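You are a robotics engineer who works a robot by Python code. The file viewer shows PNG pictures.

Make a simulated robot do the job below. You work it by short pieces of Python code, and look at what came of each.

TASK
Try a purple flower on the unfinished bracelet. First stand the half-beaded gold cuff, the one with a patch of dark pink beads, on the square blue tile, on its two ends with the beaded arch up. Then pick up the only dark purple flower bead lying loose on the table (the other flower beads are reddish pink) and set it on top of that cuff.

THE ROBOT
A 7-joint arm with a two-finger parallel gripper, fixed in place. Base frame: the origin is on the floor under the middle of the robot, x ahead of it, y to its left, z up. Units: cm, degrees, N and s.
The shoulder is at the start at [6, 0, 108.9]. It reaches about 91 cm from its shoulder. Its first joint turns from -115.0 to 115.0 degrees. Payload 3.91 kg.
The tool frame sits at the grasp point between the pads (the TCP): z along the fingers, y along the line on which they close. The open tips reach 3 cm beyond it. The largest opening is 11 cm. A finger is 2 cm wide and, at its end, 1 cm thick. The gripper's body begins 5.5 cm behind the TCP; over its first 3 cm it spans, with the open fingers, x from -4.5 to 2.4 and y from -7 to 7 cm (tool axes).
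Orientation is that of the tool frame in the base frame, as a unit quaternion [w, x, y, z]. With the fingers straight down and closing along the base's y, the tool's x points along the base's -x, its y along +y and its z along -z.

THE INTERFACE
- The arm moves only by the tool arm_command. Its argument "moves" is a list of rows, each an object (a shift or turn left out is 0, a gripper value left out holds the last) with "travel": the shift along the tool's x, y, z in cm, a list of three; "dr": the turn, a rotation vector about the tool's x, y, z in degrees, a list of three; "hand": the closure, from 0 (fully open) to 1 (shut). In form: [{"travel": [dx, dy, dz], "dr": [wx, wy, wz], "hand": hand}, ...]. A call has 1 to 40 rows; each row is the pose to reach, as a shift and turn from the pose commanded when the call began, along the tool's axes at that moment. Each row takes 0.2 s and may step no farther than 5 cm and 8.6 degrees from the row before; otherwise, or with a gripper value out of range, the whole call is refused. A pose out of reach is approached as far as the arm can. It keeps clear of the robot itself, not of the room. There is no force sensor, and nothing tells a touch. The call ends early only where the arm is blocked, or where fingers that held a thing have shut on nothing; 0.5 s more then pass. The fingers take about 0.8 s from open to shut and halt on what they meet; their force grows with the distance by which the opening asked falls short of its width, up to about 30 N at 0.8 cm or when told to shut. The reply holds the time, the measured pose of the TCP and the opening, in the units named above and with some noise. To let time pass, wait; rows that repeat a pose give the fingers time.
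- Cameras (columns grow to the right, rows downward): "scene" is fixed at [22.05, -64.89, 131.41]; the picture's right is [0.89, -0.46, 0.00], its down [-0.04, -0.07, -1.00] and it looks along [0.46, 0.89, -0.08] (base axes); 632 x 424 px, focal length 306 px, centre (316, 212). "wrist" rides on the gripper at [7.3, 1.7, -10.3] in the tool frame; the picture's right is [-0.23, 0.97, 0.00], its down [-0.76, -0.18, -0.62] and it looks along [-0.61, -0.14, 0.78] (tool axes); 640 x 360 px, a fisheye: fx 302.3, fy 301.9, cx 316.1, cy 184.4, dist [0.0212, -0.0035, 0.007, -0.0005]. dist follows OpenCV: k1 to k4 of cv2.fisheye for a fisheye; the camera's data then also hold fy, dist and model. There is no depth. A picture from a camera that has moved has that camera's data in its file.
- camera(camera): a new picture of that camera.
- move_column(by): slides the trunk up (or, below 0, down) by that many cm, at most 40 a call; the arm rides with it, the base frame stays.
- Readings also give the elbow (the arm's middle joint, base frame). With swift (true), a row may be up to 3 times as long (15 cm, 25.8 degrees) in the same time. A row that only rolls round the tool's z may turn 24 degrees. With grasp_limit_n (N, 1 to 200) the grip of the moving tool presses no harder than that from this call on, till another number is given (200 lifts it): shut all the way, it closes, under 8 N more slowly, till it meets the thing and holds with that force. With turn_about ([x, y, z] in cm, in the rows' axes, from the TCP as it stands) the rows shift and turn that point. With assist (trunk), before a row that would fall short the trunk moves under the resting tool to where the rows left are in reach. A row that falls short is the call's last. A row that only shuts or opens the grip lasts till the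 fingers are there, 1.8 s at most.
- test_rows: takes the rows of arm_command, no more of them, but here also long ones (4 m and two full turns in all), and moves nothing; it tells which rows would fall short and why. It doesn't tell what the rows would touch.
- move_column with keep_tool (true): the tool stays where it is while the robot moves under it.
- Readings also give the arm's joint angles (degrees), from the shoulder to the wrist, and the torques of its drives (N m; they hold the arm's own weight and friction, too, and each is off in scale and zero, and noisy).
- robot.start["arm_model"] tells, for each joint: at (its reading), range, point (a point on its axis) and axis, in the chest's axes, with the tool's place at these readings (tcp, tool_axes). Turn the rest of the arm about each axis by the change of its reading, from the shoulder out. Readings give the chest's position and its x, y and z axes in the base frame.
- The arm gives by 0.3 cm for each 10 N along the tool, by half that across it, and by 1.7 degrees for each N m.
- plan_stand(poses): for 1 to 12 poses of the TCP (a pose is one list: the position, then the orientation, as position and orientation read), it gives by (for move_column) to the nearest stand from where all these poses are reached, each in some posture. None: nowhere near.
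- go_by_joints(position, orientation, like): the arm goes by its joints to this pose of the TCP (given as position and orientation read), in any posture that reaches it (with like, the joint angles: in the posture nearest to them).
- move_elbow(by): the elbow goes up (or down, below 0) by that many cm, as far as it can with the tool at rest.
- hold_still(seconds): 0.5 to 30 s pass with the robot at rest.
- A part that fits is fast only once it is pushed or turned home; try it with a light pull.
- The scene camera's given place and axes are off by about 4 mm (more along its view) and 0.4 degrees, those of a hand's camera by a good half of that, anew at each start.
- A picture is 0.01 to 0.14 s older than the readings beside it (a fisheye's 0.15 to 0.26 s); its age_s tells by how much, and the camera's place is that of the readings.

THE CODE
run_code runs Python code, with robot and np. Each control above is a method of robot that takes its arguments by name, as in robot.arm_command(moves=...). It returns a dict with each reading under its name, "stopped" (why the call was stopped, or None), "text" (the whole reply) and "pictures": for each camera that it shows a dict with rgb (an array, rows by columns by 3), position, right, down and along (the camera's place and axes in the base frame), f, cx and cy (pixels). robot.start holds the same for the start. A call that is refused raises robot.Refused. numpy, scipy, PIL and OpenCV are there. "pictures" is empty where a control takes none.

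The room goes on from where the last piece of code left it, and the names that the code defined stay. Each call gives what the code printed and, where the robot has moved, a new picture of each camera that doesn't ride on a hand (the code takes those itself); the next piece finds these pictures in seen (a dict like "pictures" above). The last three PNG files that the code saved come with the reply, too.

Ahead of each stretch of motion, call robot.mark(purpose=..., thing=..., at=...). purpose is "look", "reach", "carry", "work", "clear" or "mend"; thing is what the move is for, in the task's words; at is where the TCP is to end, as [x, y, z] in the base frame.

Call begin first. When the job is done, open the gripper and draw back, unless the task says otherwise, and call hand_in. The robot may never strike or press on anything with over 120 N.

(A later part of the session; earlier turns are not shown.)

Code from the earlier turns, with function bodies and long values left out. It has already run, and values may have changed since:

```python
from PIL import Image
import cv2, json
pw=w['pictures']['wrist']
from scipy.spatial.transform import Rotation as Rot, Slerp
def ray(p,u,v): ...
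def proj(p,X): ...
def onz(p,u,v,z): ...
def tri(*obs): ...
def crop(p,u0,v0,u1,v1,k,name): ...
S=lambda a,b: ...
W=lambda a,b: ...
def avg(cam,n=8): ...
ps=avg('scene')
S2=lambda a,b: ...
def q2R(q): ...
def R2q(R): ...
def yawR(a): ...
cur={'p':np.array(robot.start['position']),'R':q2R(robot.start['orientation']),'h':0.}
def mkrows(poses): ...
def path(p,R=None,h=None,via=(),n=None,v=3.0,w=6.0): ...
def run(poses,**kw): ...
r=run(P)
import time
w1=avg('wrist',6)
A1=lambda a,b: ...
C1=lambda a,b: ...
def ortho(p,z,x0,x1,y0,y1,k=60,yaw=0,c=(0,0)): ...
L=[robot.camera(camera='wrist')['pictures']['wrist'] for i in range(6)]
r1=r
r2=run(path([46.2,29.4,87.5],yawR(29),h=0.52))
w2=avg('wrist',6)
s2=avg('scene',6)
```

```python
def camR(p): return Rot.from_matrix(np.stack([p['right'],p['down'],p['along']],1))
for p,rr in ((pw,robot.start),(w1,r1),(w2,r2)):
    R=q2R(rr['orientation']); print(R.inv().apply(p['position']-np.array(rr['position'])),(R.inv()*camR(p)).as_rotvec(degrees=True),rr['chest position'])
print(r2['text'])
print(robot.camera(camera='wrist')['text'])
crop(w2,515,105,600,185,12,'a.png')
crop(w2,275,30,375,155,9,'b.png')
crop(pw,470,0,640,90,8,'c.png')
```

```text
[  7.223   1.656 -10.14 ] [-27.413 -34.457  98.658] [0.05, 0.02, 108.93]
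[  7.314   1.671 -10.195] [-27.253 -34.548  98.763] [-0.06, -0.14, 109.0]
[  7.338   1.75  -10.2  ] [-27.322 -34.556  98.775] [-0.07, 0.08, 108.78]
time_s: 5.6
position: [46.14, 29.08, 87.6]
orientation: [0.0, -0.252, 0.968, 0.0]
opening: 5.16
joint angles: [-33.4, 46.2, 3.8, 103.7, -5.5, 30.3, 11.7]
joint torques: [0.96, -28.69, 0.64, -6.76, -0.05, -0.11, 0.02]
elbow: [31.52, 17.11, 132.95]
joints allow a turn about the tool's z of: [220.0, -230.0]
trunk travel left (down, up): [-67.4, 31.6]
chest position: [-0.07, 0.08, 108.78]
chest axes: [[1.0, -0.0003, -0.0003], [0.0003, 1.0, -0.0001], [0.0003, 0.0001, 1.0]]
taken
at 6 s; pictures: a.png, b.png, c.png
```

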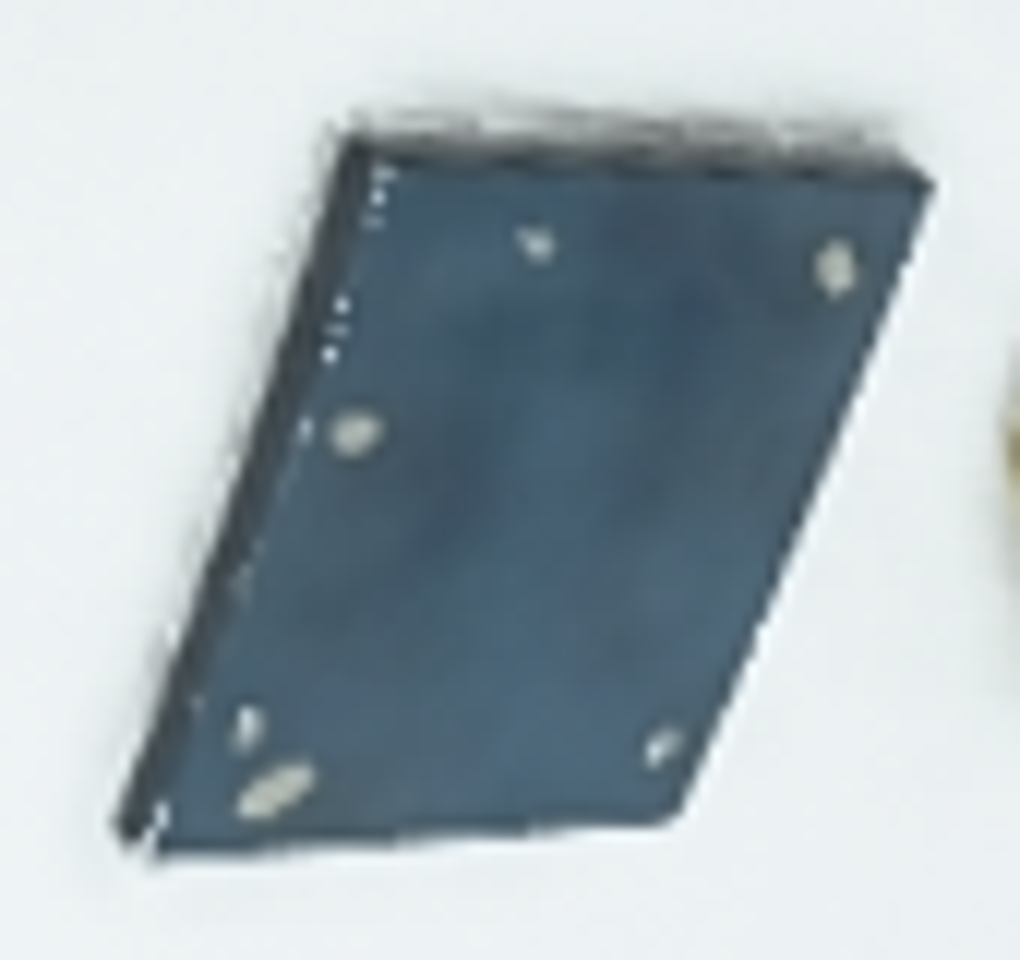

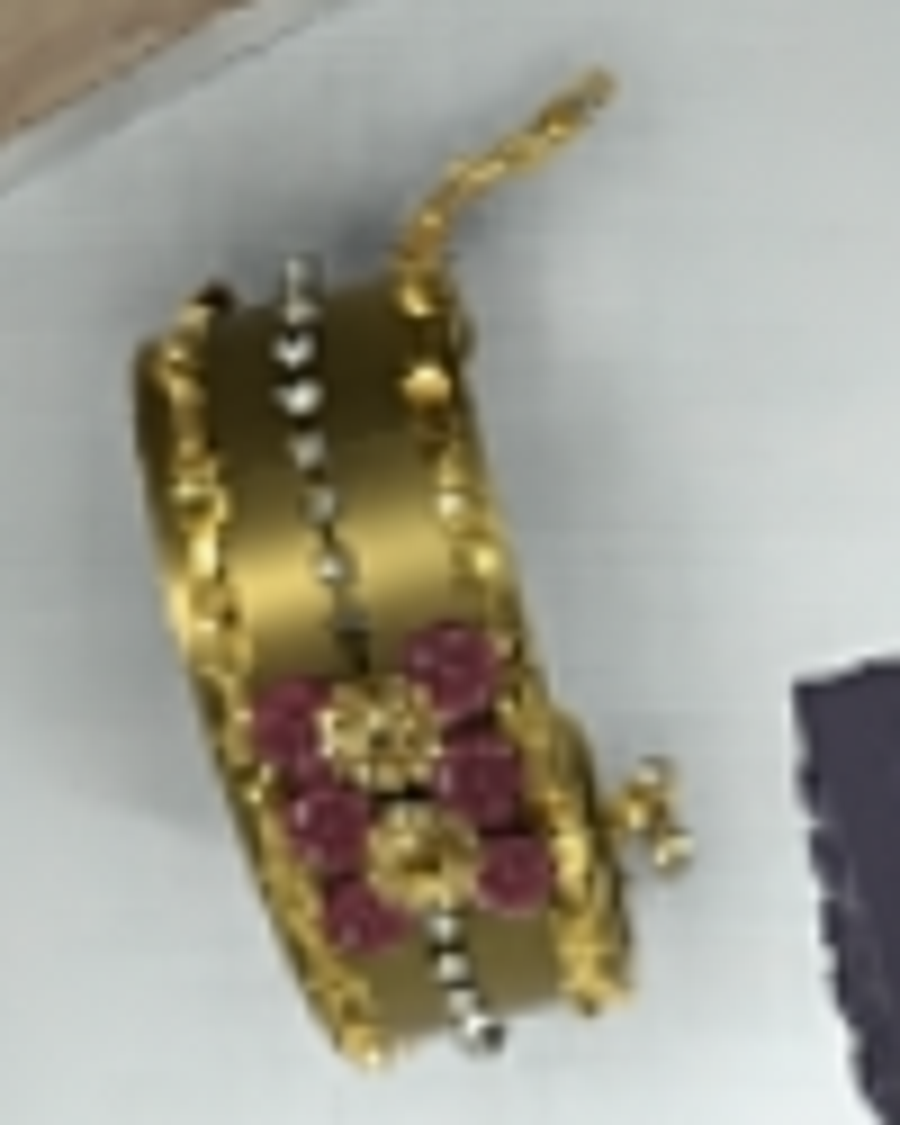

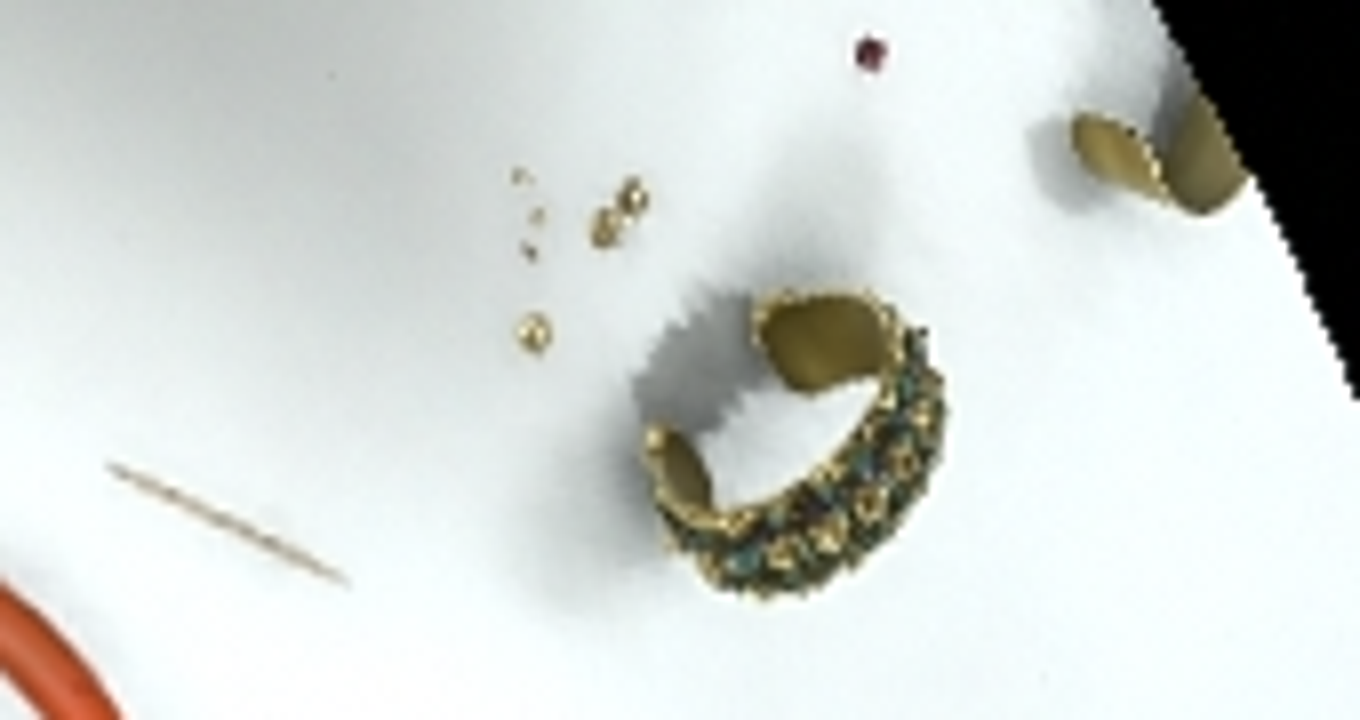

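```python
def sheet(items,name,half=20,k=10,cols=4):
    from PIL import ImageDraw
    n=len(items); rows=(n+cols-1)//cols; S_=2*half*k
    im=Image.new('RGB',(cols*S_,rows*S_))
    for i,(p,u,v) in enumerate(items):
        t=Image.fromarray(p['rgb']).transform((S_,S_),Image.EXTENT,(u-half,v-half,u+half,v+half),Image.BICUBIC)
        d=ImageDraw.Draw(t); c=S_/2
        for a,b in((-1,0),(1,0),(0,1),(0,-1)): d.line([c+a*8,c+b*8,c+a*30,c+b*30],fill=(255,0,0))
        d.text((4,4),f"{i}: {u:.1f},{v:.1f}",fill=(255,0,0)); d.rectangle([0,0,S_-1,S_-1],outline=(0,0,0))
        im.paste(t,((i%cols)*S_,(i//cols)*S_))
    im.save(name)
sheet([(pw,206.5,141),(pw,220,169),(pw,421.5,96),(pw,422.5,128),(w1,243.5,132),(w1,255.5,161),(w1,378.5,103),(w1,382,136),(w2,257,128.5),(w2,268.5,158.5),(w2,363.5,106),(w2,367,139)],'a.png',half=20,k=10)
sheet([(pw,377,81),(w1,98.5,215.5),(w2,69.5,233.5),(ps,367,380),(pw,307,205),(w1,70,265),(w2,43,276),(ps,463,391),(w1,30,271.5),(w2,3,276),(w1,540.5,189.5),(w2,555.5,230)],'b.png',half=20,k=10)
sheet([(w1,321,180),(w2,321.5,216.5),(w1,355,177),(w2,360.5,215),(w1,332,211),(w1,262,229.5),(w1,275,221),(w1,281,219.5),(s2,237.5,329.5),(s2,251,334.5),(ps,345,292.5),(ps,374.5,309)],'c.png',half=10,k=20)
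```

```text
at 6 s; pictures: a.png, b.png, c.png
```

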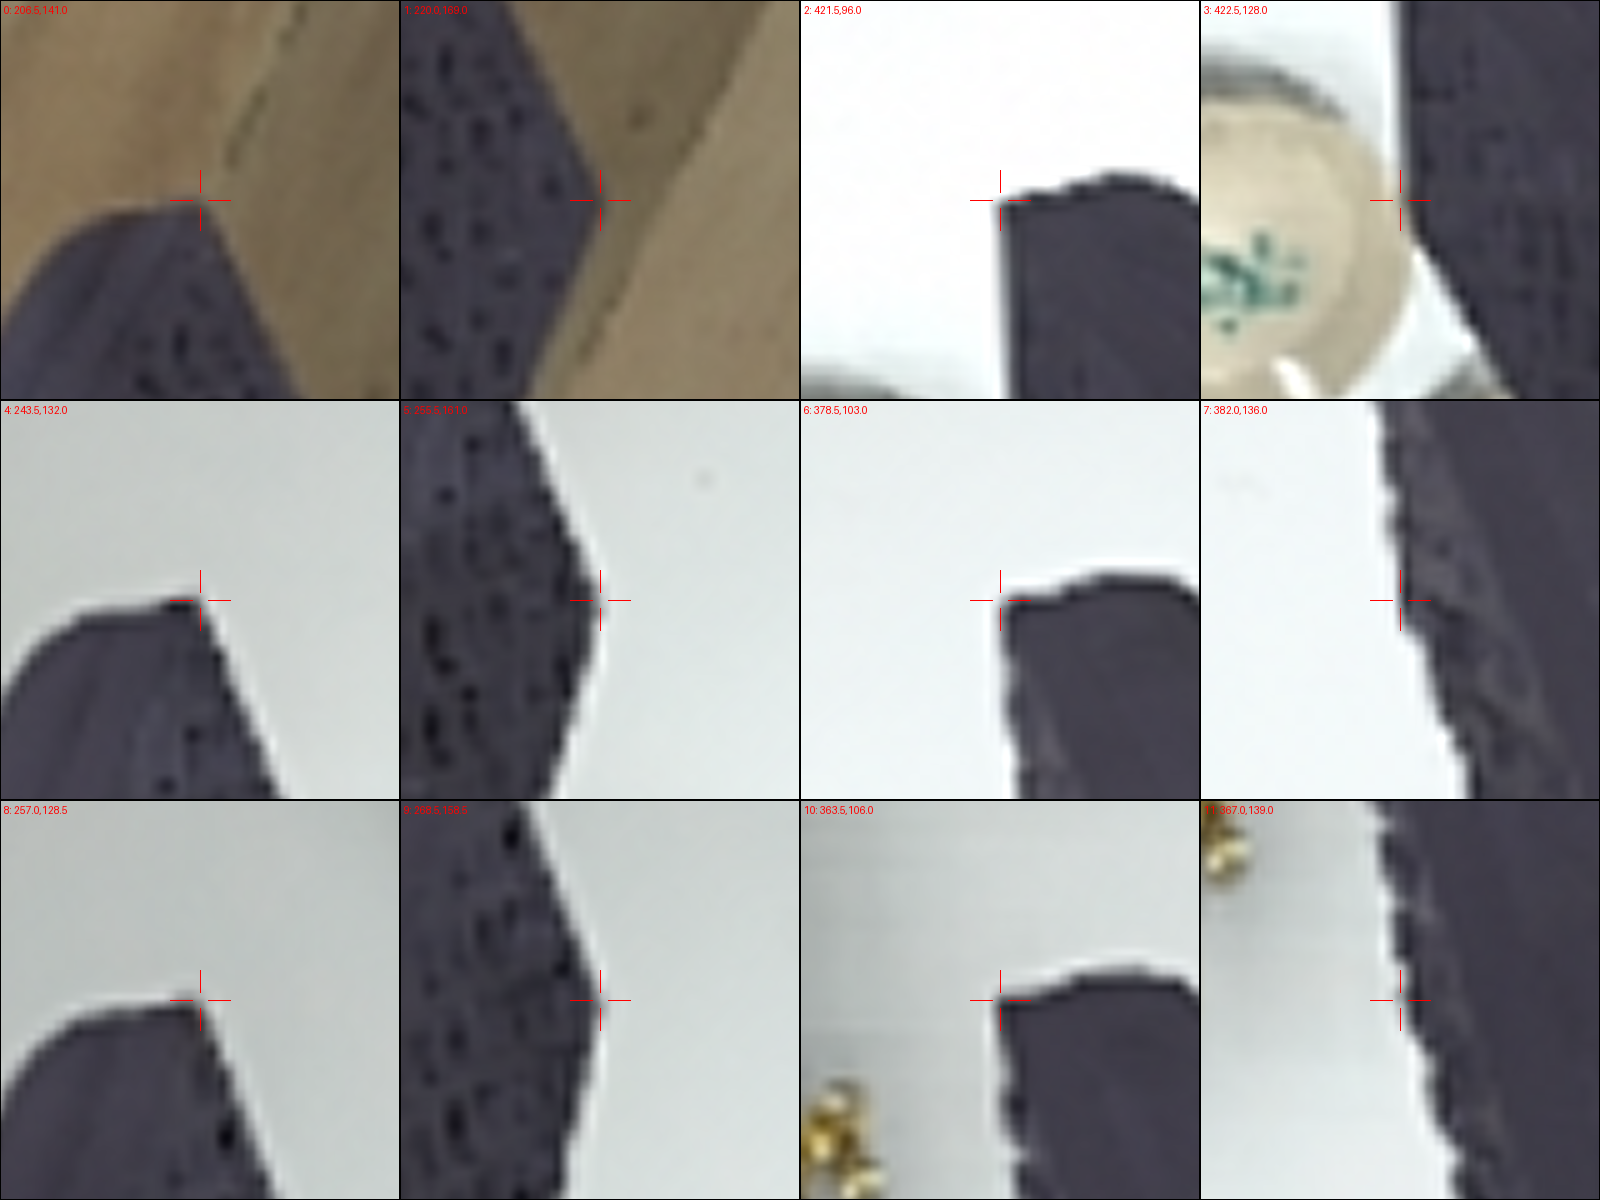

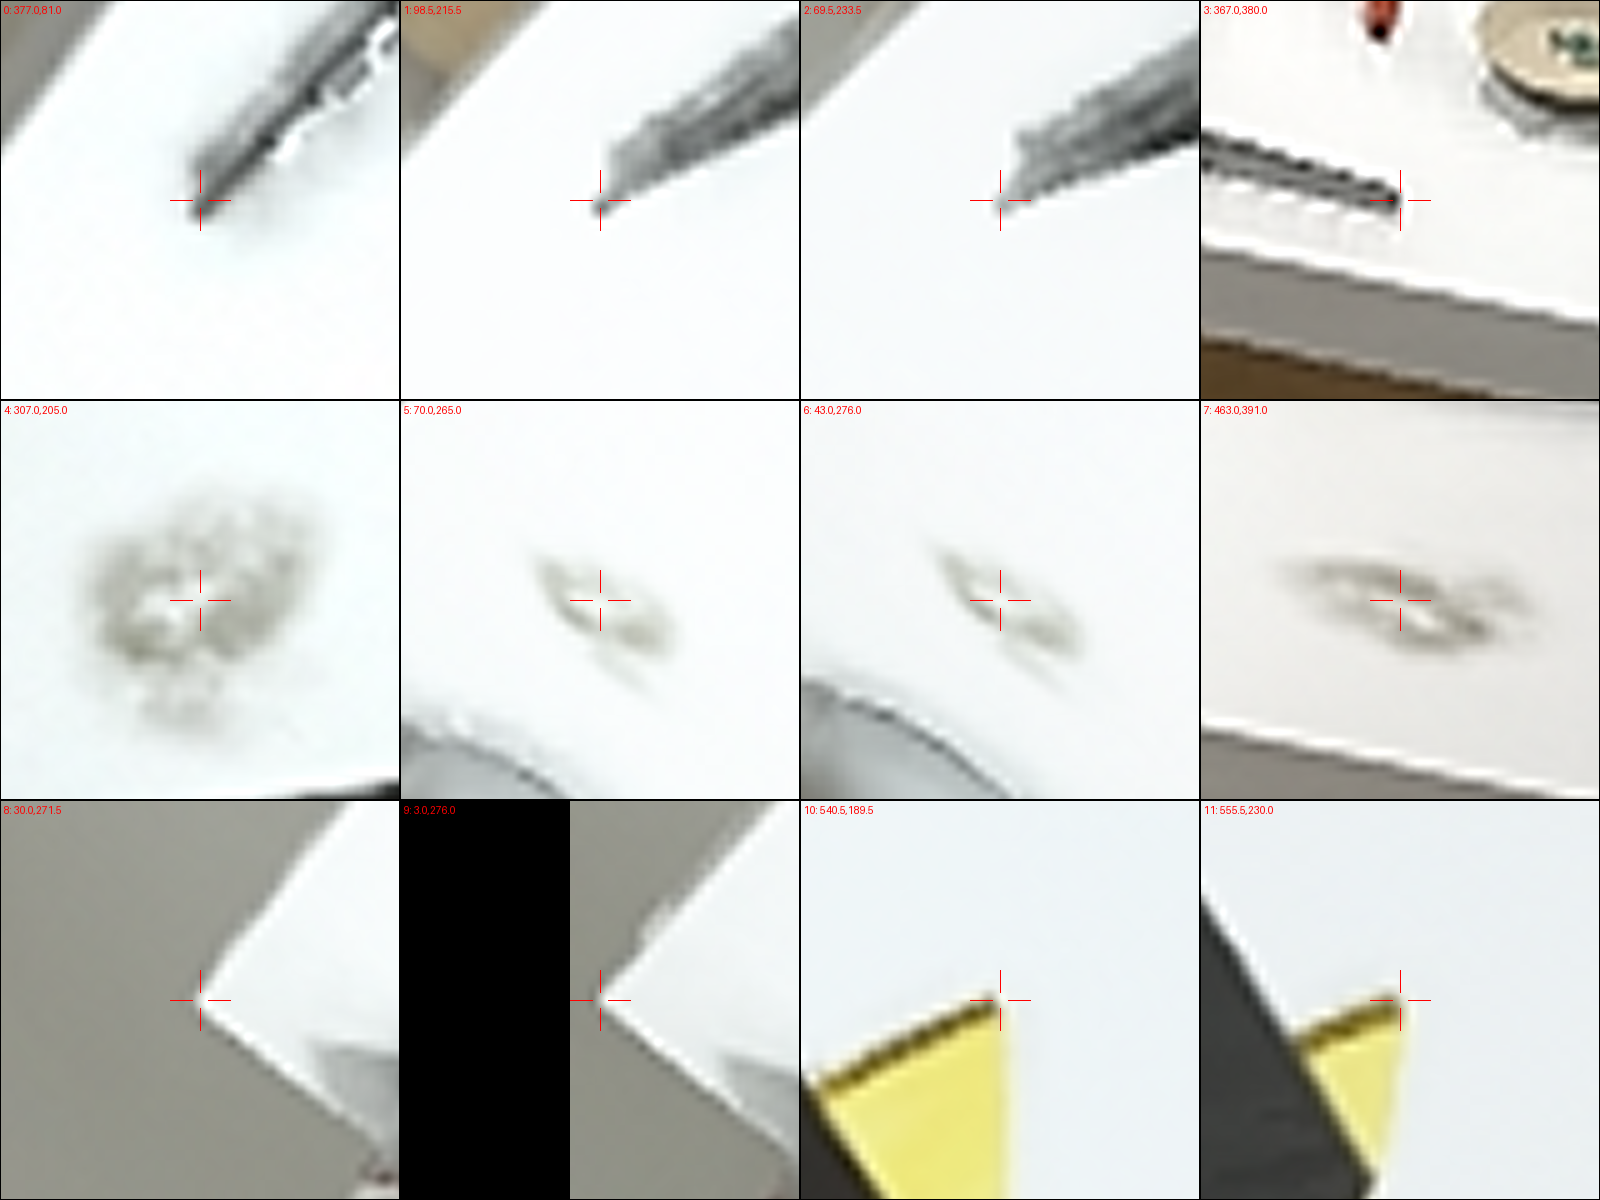

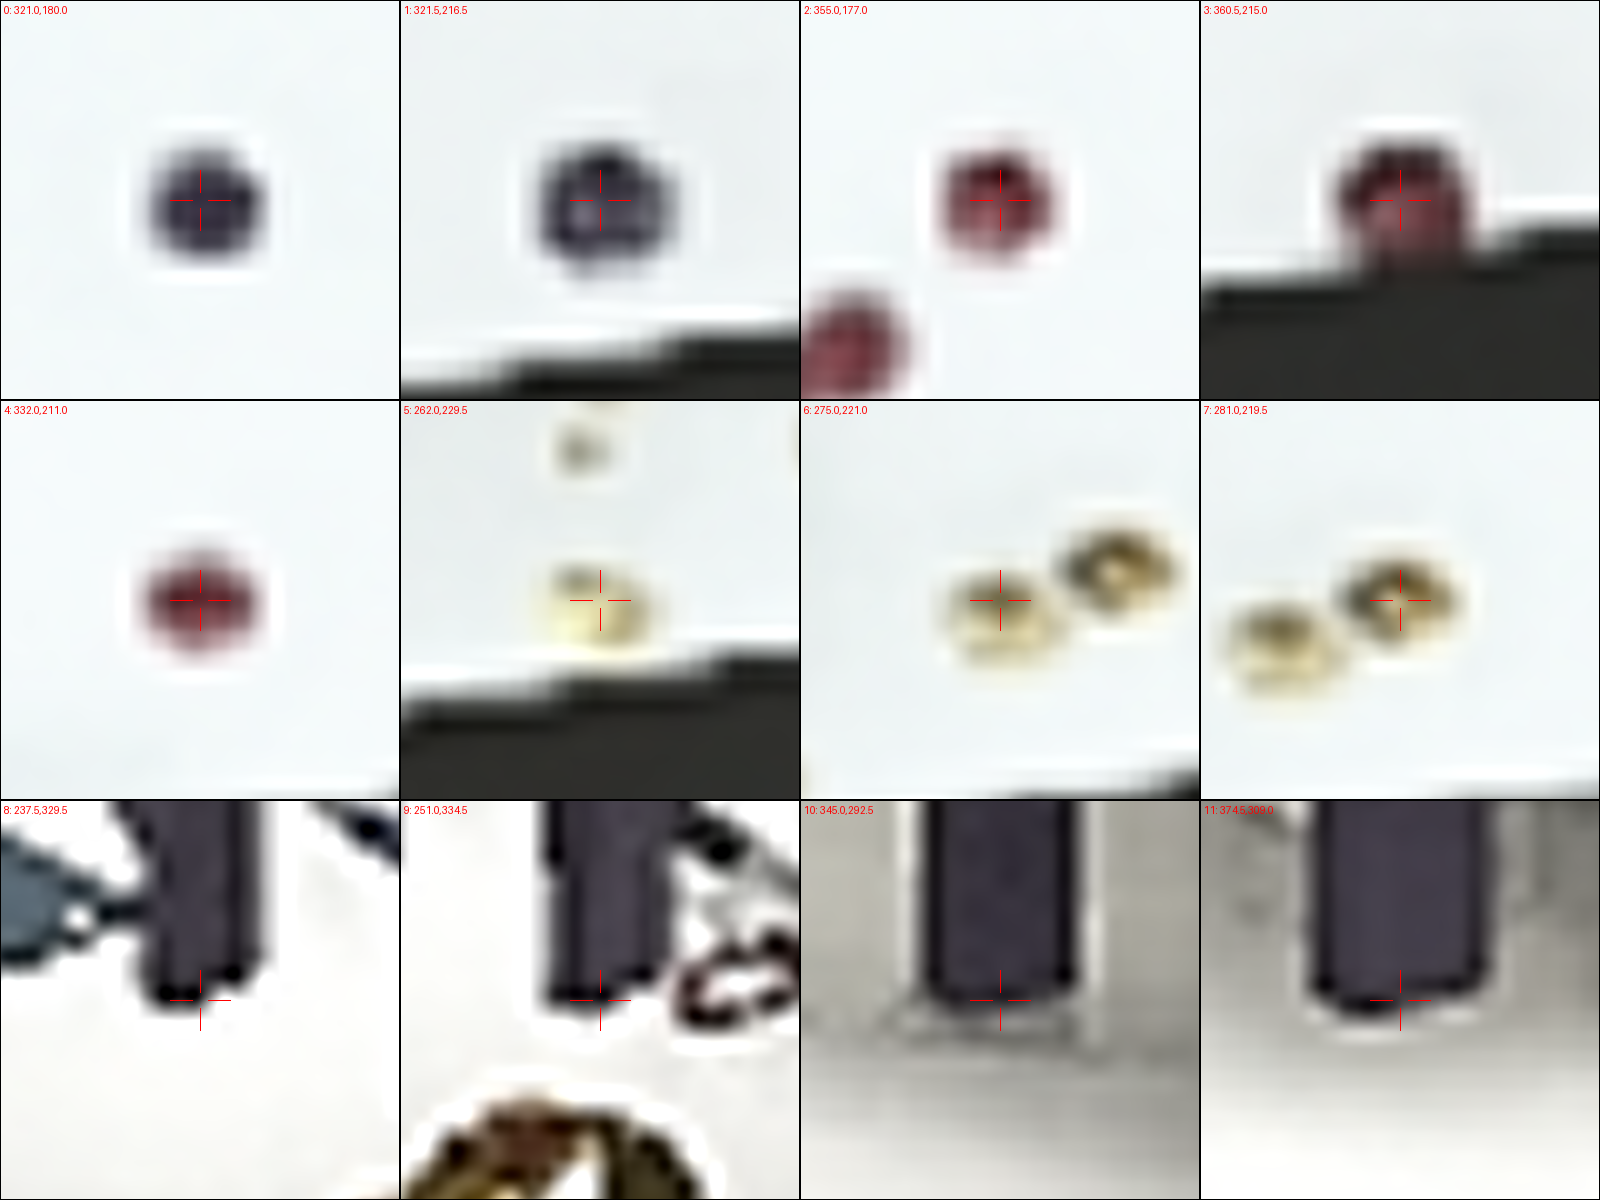

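```python
from scipy.optimize import least_squares
m0=np.array([7.3,1.7,-10.25])
MR=Rot.concatenate([q2R(rr['orientation']).inv()*camR(p) for p,rr in ((pw,robot.start),(w1,r1),(w2,r2))]).mean()
views={'w0':(pw,robot.start),'w1':(w1,r1),'w2':(w2,r2)}
def toolpose(k):
    p,rr=views[k]; R=Rot.concatenate([camR(p)*MR.inv(),q2R(rr['orientation'])]).mean()
    return (p['position']-R.apply(m0)+np.array(rr['position']))/2,R
a1=lambda a,b:(260+a/10,15+b/10); c1=lambda a,b:(485+a/12,65+b/12); a2=lambda a,b:(515+a/12,105+b/12); b2=lambda a,b:(275+a/9,30+b/9); c0=lambda a,b:(470+a/8,b/8); sc=lambda a,b:(200+a/12,305+b/12)
pts={ # name: (obs, height above table, sigma)
'purple':({'w1':(321.3,180.2),'w2':(321.8,216.9),'s':sc(950,428)},.17,.08),
'pinkA':({'w1':(354.8,177.2),'w2':(360.7,215.4),'s':sc(866,380)},.17,.08),
'pinkB':({'w1':(332,211.1),'w0':c0(870,53),'s':sc(1063,357)},.17,.08),
'g1':({'w1':(261.8,229.9),'w0':c0(534,333),'s':sc(1357,440)},.15,.1),
'g2':({'w1':(275.2,221.9),'w0':c0(605,228)},.15,.1),
'g3':({'w1':(280.8,219.6),'w0':c0(633,196),'s':sc(1240,427)},.15,.1),
'tw':({'w0':(376.5,82.5),'w1':(98.2,216.5),'w2':(69.2,234.5)},.3,.3),
'stain':({'w0':(304.3,206),'s':(465.3,392.7)},0,.02),
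'corner':({'w1':(29.6,271.6),'w2':(2.6,276)},0,.1),
'cloth':({'w1':(540.5,189.6),'w2':(555.8,230),'s':sc(495,66)},.1,.1),
'd1':({'w1':c1(464,261),'w2':a2(537,245)},'tile',.03),
'd2':({'w1':c1(772,276),'w2':a2(836,268)},'tile',.03),
'd3':({'w1':c1(317,442),'w2':a2(355,434)},'tile',.03),
'd4':({'w1':c1(302,778),'w2':a2(275,790)},'tile',.03),
'd5':({'w1':c1(683,731),'w2':a2(662,746)},'tile',.03),
'tc1':({'w1':c1(857,195),'w2':a2(936,182),'s':sc(108,245)},'tile',.05),
'tc2':({'w1':c1(718,803),'w2':a2(678,822),'s':sc(298,175)},'tile',.05),
'tc3':({'w1':c1(188,853),'w2':a2(150,858),'s':sc(420,237)},'tile',.05),
'tc4':({'w1':c1(300,200),'w2':a2(385,162)},'tile',.05),
'cg1':({'w1':a1(470,672),'w2':b2(380,732)},None,0),
'cg2':({'w1':a1(511,778),'w2':b2(422,855)},None,0),
'cp1':({'w1':a1(520,612),'w2':b2(452,668)},None,0),
'cp2':({'w1':a1(553,702),'w2':b2(481,780)},None,0),
'cp3':({'w1':a1(587,782),'w2':b2(514,875)},None,0),
'cp5':({'w1':a1(428,757),'w2':b2(330,826)},None,0),
'chain':({'w1':a1(640,122),'w2':b2(605,78)},.1,.15),
}
# finger tip corners: view, sx, sy, u, v
tips=[('w0',1,-1,206.7,140.8),('w0',-1,-1,220.5,169.3),('w0',1,1,421.4,96.3),('w0',-1,1,422.8,129.5),('w1',1,-1,243.5,131.6),('w1',-1,-1,255.7,161.5),('w1',1,1,378.6,103.2),('w1',-1,1,382,137),('w2',1,-1,257,128.5),('w2',-1,-1,268.7,158.8),('w2',1,1,363.2,106.2)]
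stips=[('w0',1,345,292.0),('w0',-1,374.5,308.5),('w2',1,237.6,328.4),('w2',-1,251.4,333.7)]
def mkcam(p,pos,R):
    q=dict(p); M=R.as_matrix(); q['position']=pos; q['right'],q['down'],q['along']=M[:,0],M[:,1],M[:,2]; return q
def BA(verbose=True,sp=.07,sa=.08,sf=1e-4):
    vk=list(views); pk=list(pts)
    X0=[]
    for n in pk:
        o,h,s_=pts[n]; k=[k for k in o if k!='s'][-1]
        X0.append(onz(views[k][0],*o[k],82.5 if h is None else 77.5))
    TP={k:toolpose(k) for k in vk}
    def unpack(x):
        cams={};T={}
        mp=m0+x[0:3]; mR=MR*Rot.from_rotvec(x[3:6],degrees=True)
        cams['s']=mkcam(ps,ps['position']+camR(ps).apply(x[6:9]),camR(ps)*Rot.from_rotvec(x[9:12],degrees=True)); cams['s']['f']=ps['f']*(1+x[16])
        for i,k in enumerate(vk):
            d=x[17+6*i:23+6*i]; p=TP[k][0]+d[:3]; R=Rot.from_rotvec(d[3:],degrees=True)*TP[k][1]; T[k]=(p,R)
            c=mkcam(views[k][0],p+R.apply(mp),R*mR); c['f']*=1+x[15]; c['fy']*=1+x[15]; cams[k]=c
        return cams,T,x[17+6*len(vk):].reshape(-1,3)
    def res(x,lab=None):
        cams,T,X=unpack(x); out=[x[0:3]/.2,x[3:6]/.25,x[6:9]/[.4,.4,.8],x[9:12]/.4,[(x[13]-.5)/.3,(x[14]-1)/.1,x[15]/sf,x[16]/sf]]
        for i in range(len(vk)): out.append(x[17+6*i:23+6*i]/[sp,sp,sp,sa,sa,sa])
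        for n,Xi in zip(pk,X):
            o,h,s_=pts[n]
            for k,uv in o.items():
                e=proj(cams[k],Xi)[0]-uv; out.append(e/.35)
                if lab is not None and np.abs(e).max()>.7: lab.append((n,k,e))
            if h is not None: out.append([(Xi[2]-x[12]-(x[13] if h=='tile' else h))/s_])
        for k,sx,sy,u,v in tips:
            e=proj(cams[k],T[k][0]+T[k][1].apply([sx*x[14],sy*views[k][1]['opening']/2,3]))[0]-(u,v); out.append(e/.7)
            if lab is not None and np.abs(e).max()>.7: lab.append(('tip',k,sx,sy,e))
        for k,sy,u,v in stips:
            e=proj(cams['s'],T[k][0]+T[k][1].apply([0,sy*(views[k][1]['opening']/2+.5),3]))[0]-(u,v); out.append(e/.6)
            if lab is not None and np.abs(e).max()>.7: lab.append(('stip',k,sy,e))
        return np.concatenate(out)
    x0=np.r_[np.zeros(12),77.3,.5,1,0,0,np.zeros(6*len(vk)),np.ravel(X0)]
    sol=least_squares(res,x0,loss='soft_l1',f_scale=2,x_scale='jac'); x=sol.x; lab=[]; res(x,lab)
    sd=np.sqrt(np.diag(np.linalg.inv(sol.jac.T@sol.jac)))
    cams,T,X=unpack(x)
    print('cost',sol.cost,'n',len(sol.fun)-len(x)); print('mount',x[:6],'scene',x[6:12],'zt,tile,fw,f',x[12:17],'sd',sd[12:17])
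    if verbose:
        for i,k in enumerate(vk): print(k,T[k][0],x[17+6*i:23+6*i])
        for n,Xi in zip(pk,X): print(n,Xi)
        for l in lab: print(l)
    return x,cams,T,dict(zip(pk,X))
xb,cams,T,XP=BA()
_=BA(False,sf=.01)
```

```text
cost 24.831080995421615 n 95
mount [-0.243  0.091  0.157 -0.236  0.058 -0.043] scene [-0.273  0.485  0.65  -0.492  0.642 -0.373] zt,tile,fw,f [75.863  0.266  0.936 -0.     0.   ] sd [0.116 0.148 0.013 0.    0.   ]
w0 [ 64.988  -5.678 106.508] [ 0.048 -0.012 -0.017 -0.047 -0.015  0.038]
w1 [45.634 29.812 94.076] [-0.115  0.012 -0.015 -0.016  0.044  0.119]
w2 [46.164 29.084 87.624] [ 0.052 -0.007  0.048  0.053 -0.025 -0.23 ]
purple [59.793 33.716 76.032]
pinkA [58.535 37.471 76.037]
pinkB [64.446 36.195 76.054]
g1 [70.122 27.607 75.988]
g2 [68.057 29.255 76.007]
g3 [67.431 29.934 76.018]
tw [73.49   1.141 76.543]
stain [ 94.254 -14.584  75.862]
corner [105.29  -34.68   75.861]
cloth [54.681 66.128 75.953]
d1 [42.116 52.899 76.129]
d2 [40.884 56.673 76.128]
d3 [44.309 52.236 76.129]
d4 [47.569 54.116 76.129]
d5 [45.61  58.701 76.129]
tc1 [39.727 57.258 76.123]
tc2 [46.214 59.75  76.126]
tc3 [48.677 53.235 76.125]
tc4 [42.189 50.753 76.125]
cg1 [46.834 29.51  80.389]
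cg2 [47.617 30.032 80.544]
cp1 [46.15  29.807 80.605]
cp2 [46.754 30.194 80.932]
cp3 [47.317 30.597 81.091]
cp5 [47.524 29.328 80.651]
chain [42.742 30.166 75.987]
('tip', 'w1', 1, 1, array([-0.725,  0.243]))
('tip', 'w2', 1, -1, array([ 0.889, -0.309]))
('tip', 'w2', -1, -1, array([ 0.775, -0.109]))
('tip', 'w2', 1, 1, array([-1.266,  0.126]))
cost 24.46841381115287 n 95
mount [-0.25   0.09   0.161 -0.223  0.056 -0.043] scene [-0.202  0.42   0.27  -0.554  0.577 -0.377] zt,tile,fw,f [75.902  0.256  0.936 -0.     0.006] sd [0.159 0.149 0.013 0.004 0.007]
at 6 s; pictures: none, as the robot has not moved
```

```python
r2=dict(r2); r2['opening']=5.28; views['w2']=(w2,r2)
r1=dict(r1); r1['opening']=6.66; views['w1']=(w1,r1)
pts['cpatch']=({'w1':a1(490,725),'w2':b2(401,794),'s':sc(566,430)},None,0)
xb,cams,T,XP=BA(False); print(XP['cpatch'])
from PIL import ImageDraw
def overlay(p,box,k,lines,name=None,rgb=None):
    u0,v0,u1,v1=box
    im=Image.fromarray((p['rgb'] if rgb is None else rgb)[v0:v1,u0:u1]).resize(((u1-u0)*k,(v1-v0)*k),Image.BICUBIC); d=ImageDraw.Draw(im)
    for Ls in lines:
        uv=(proj(p,np.array(Ls))-[u0,v0])*k
        if len(uv)==1: d.ellipse([*(uv[0]-3),*(uv[0]+3)],fill=(0,255,0))
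        else: d.line([tuple(x) for x in uv],fill=(0,120,255),width=1)
    if name: im.save(name)
    return im
def cuffm(c,yaw,a=3.0,b=2.5,w=2.2,th=135):
    t=np.radians(np.linspace(-th,th,60)); R=Rot.from_euler('z',yaw,degrees=True)
    return [c+R.apply(np.stack([a*np.sin(t),np.full(60,y),b*np.cos(t)],1)) for y in (-w/2,0,w/2)]
cc=np.array([XP['cpatch'][0],XP['cpatch'][1],XP['cpatch'][2]-.25-2.6])
M=cuffm(cc,29,3.1,2.6,2.25,142)
overlay(cams['s'],(225,330,270,370),22,M,'a.png'); overlay(cams['w2'],(275,30,375,155),8,M,'b.png'); overlay(cams['w1'],(260,15,360,125),8,M,'c.png')
```

```text
cost 24.577528416014143 n 98
mount [-0.238  0.088  0.139 -0.223  0.054 -0.048] scene [-0.332  0.53   0.537 -0.449  0.65  -0.416] zt,tile,fw,f [75.873  0.267  0.937 -0.     0.   ] sd [0.116 0.148 0.013 0.    0.   ]
[47.099 29.729 80.774]
at 6 s; pictures: a.png, b.png, c.png
```

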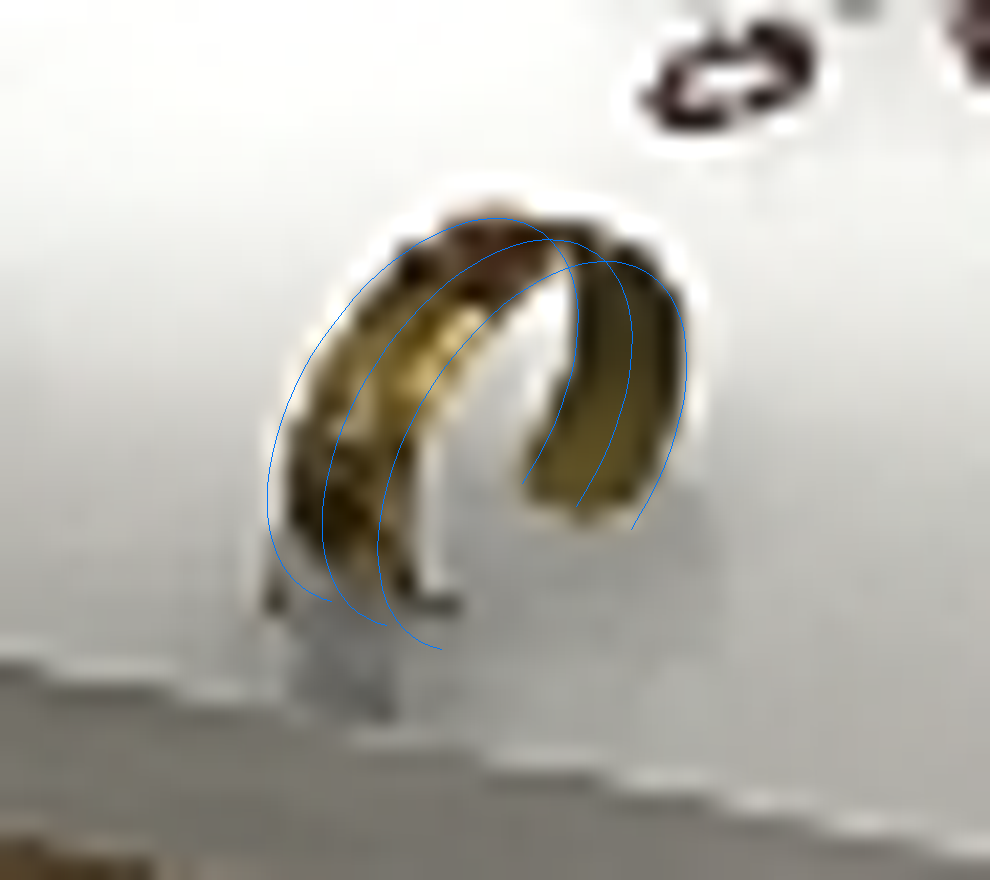

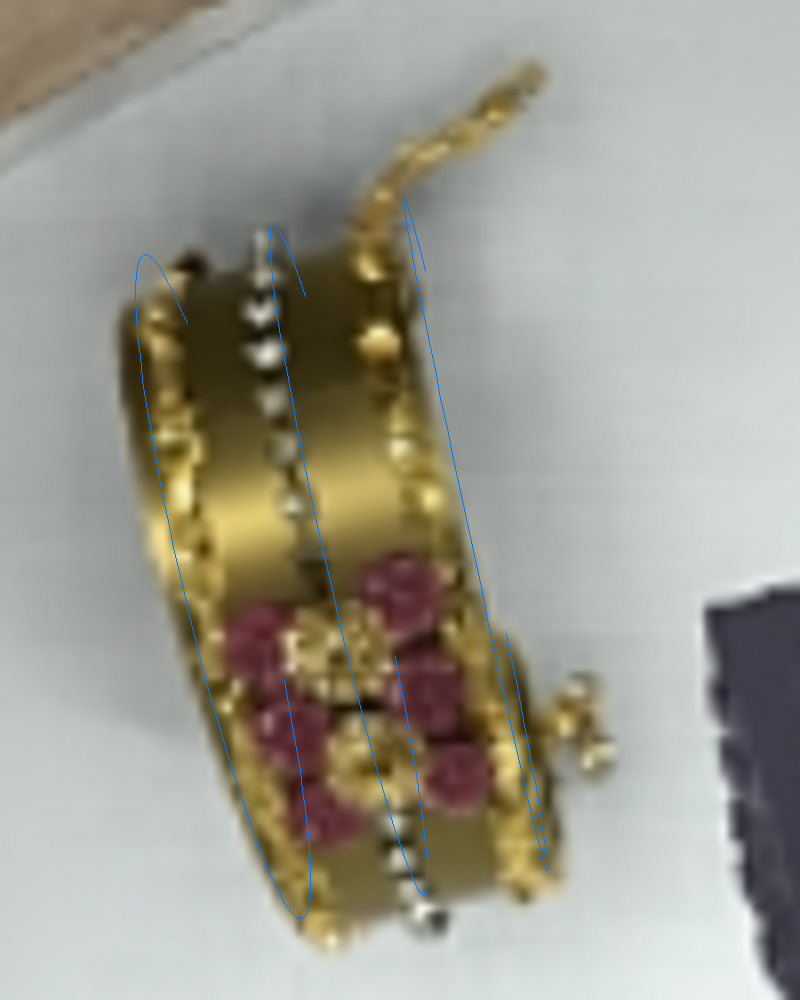

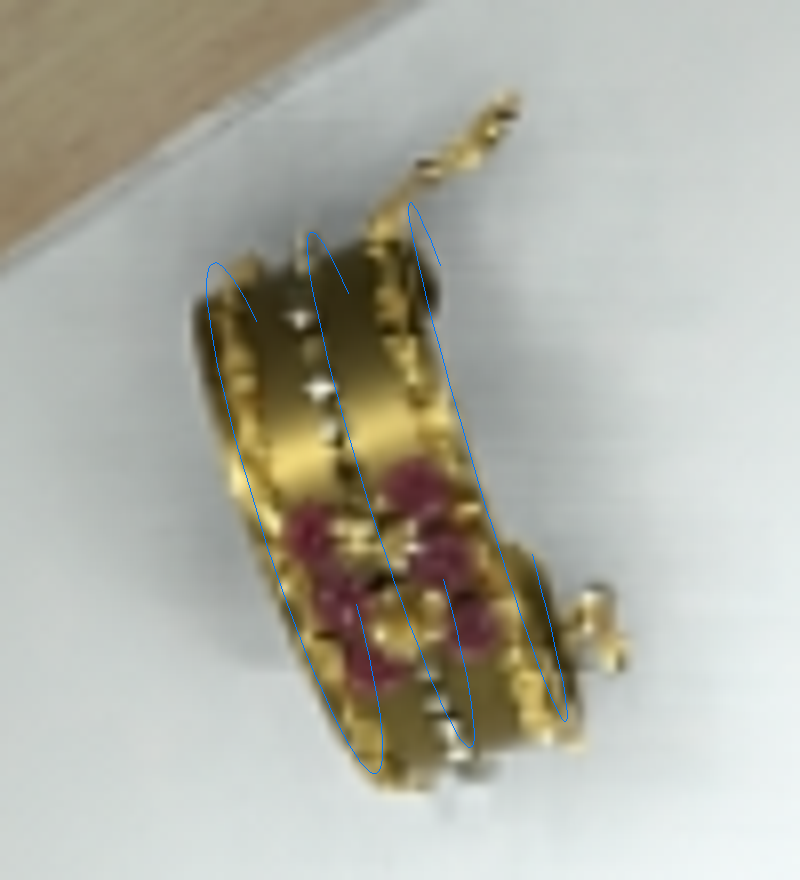

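```python
cur['p']=T['w2'][0].copy()
g=[47.33,29.80,81.7]
robot.mark(purpose="reach",thing="half-beaded gold cuff",at=g)
r3=run(path(g,yawR(32),h=0.62,via=[[47.3,29.8,85]],n=6))
time.sleep(0.4)
w3=avg('wrist',6); s3=avg('scene',6)
def fix(k,x=None):
    x=xb if x is None else x
    p,R=toolpose(k); return mkcam(views[k][0],p+R.apply(m0+x[:3]),R*MR*Rot.from_rotvec(x[3:6],degrees=True))
views['w3']=(w3,r3); c3=fix('w3')
M=cuffm(np.array([47.33,29.8,77.95]),32,3.05,2.6,2.25,142)
overlay(c3,(240,60,400,240),6,M,'a.png')
overlay(c3,(0,0,640,360),2,[[v] for v in XP.values()],'w.png')
crop(s3,215,310,285,370,14,'s.png')
```

```text
stopped None pos [47.39, 30.02, 81.51] err [ 0.06  0.22 -0.19] [-0.173  0.189 -0.062] open 4.19 q [-33.3, 54.7, 3.9, 98.8, -6.9, 27.0, 9.7] t 7.1
at 7 s; pictures: scene, a.png, w.png, s.png
```

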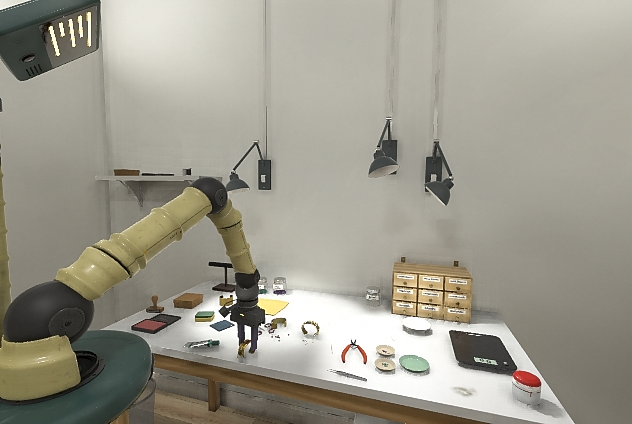

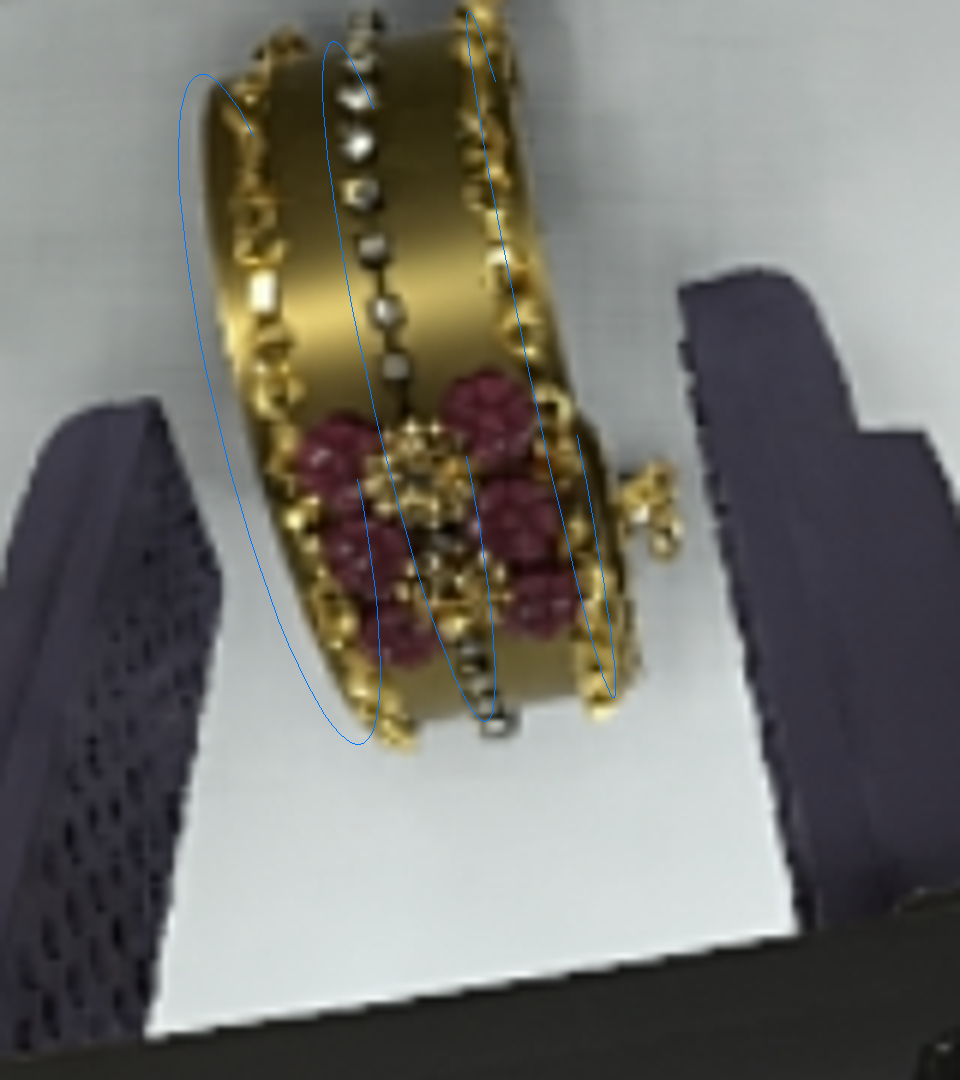

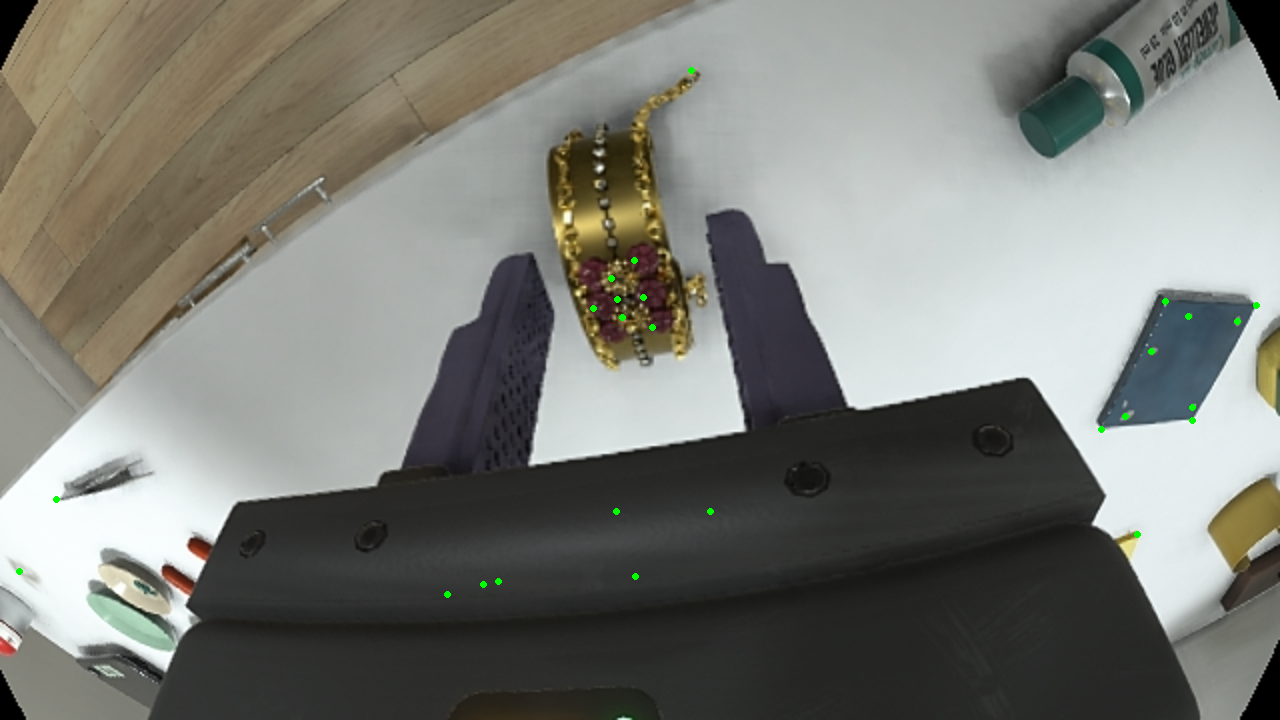

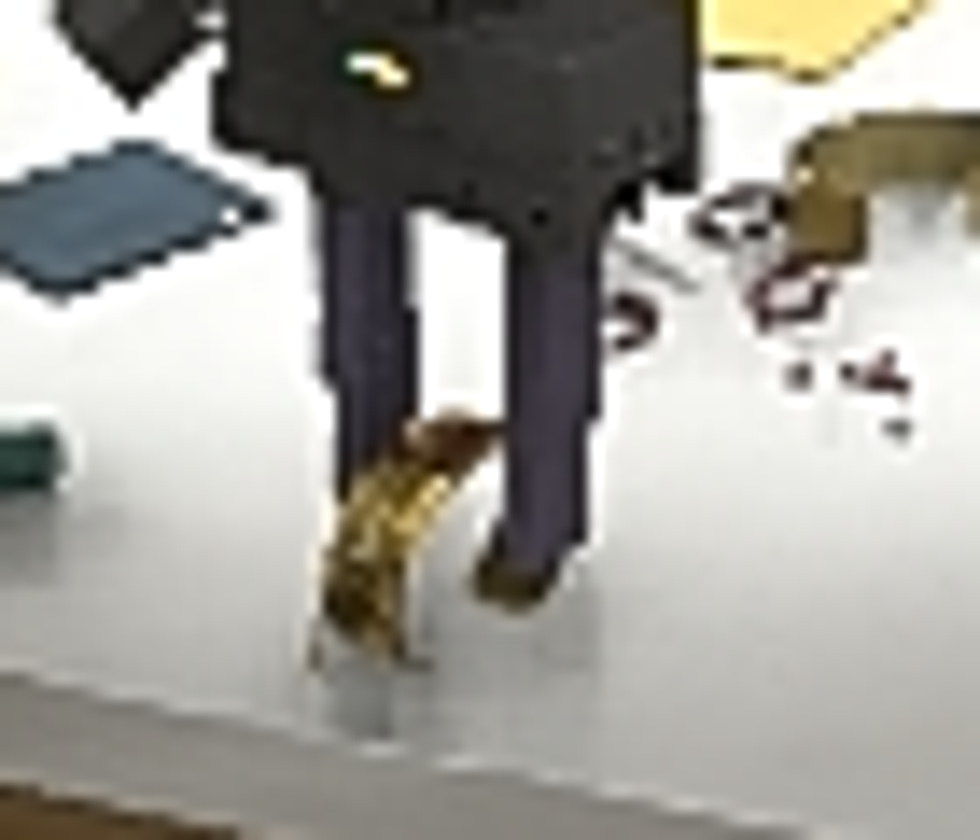

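```python
a3=lambda a,b:(240+a/6,60+b/6)
for n,uv in dict(cg1=a3(420,474),cg2=a3(452,586),cp1=a3(489,415),cp2=a3(517,520),cp3=a3(541,603),cp5=a3(366,553),cpatch=a3(436,531)).items(): pts[n][0]['w3']=uv
names=['d1','d2','d3','d4','d5','tc1','tc2','tc3','tc4','cloth','tw','chain']
sheet([(w3,*np.round(proj(c3,XP[n])[0],1)) for n in names],'a.png',half=10,k=20)
```

```text
at 7 s; pictures: a.png
```

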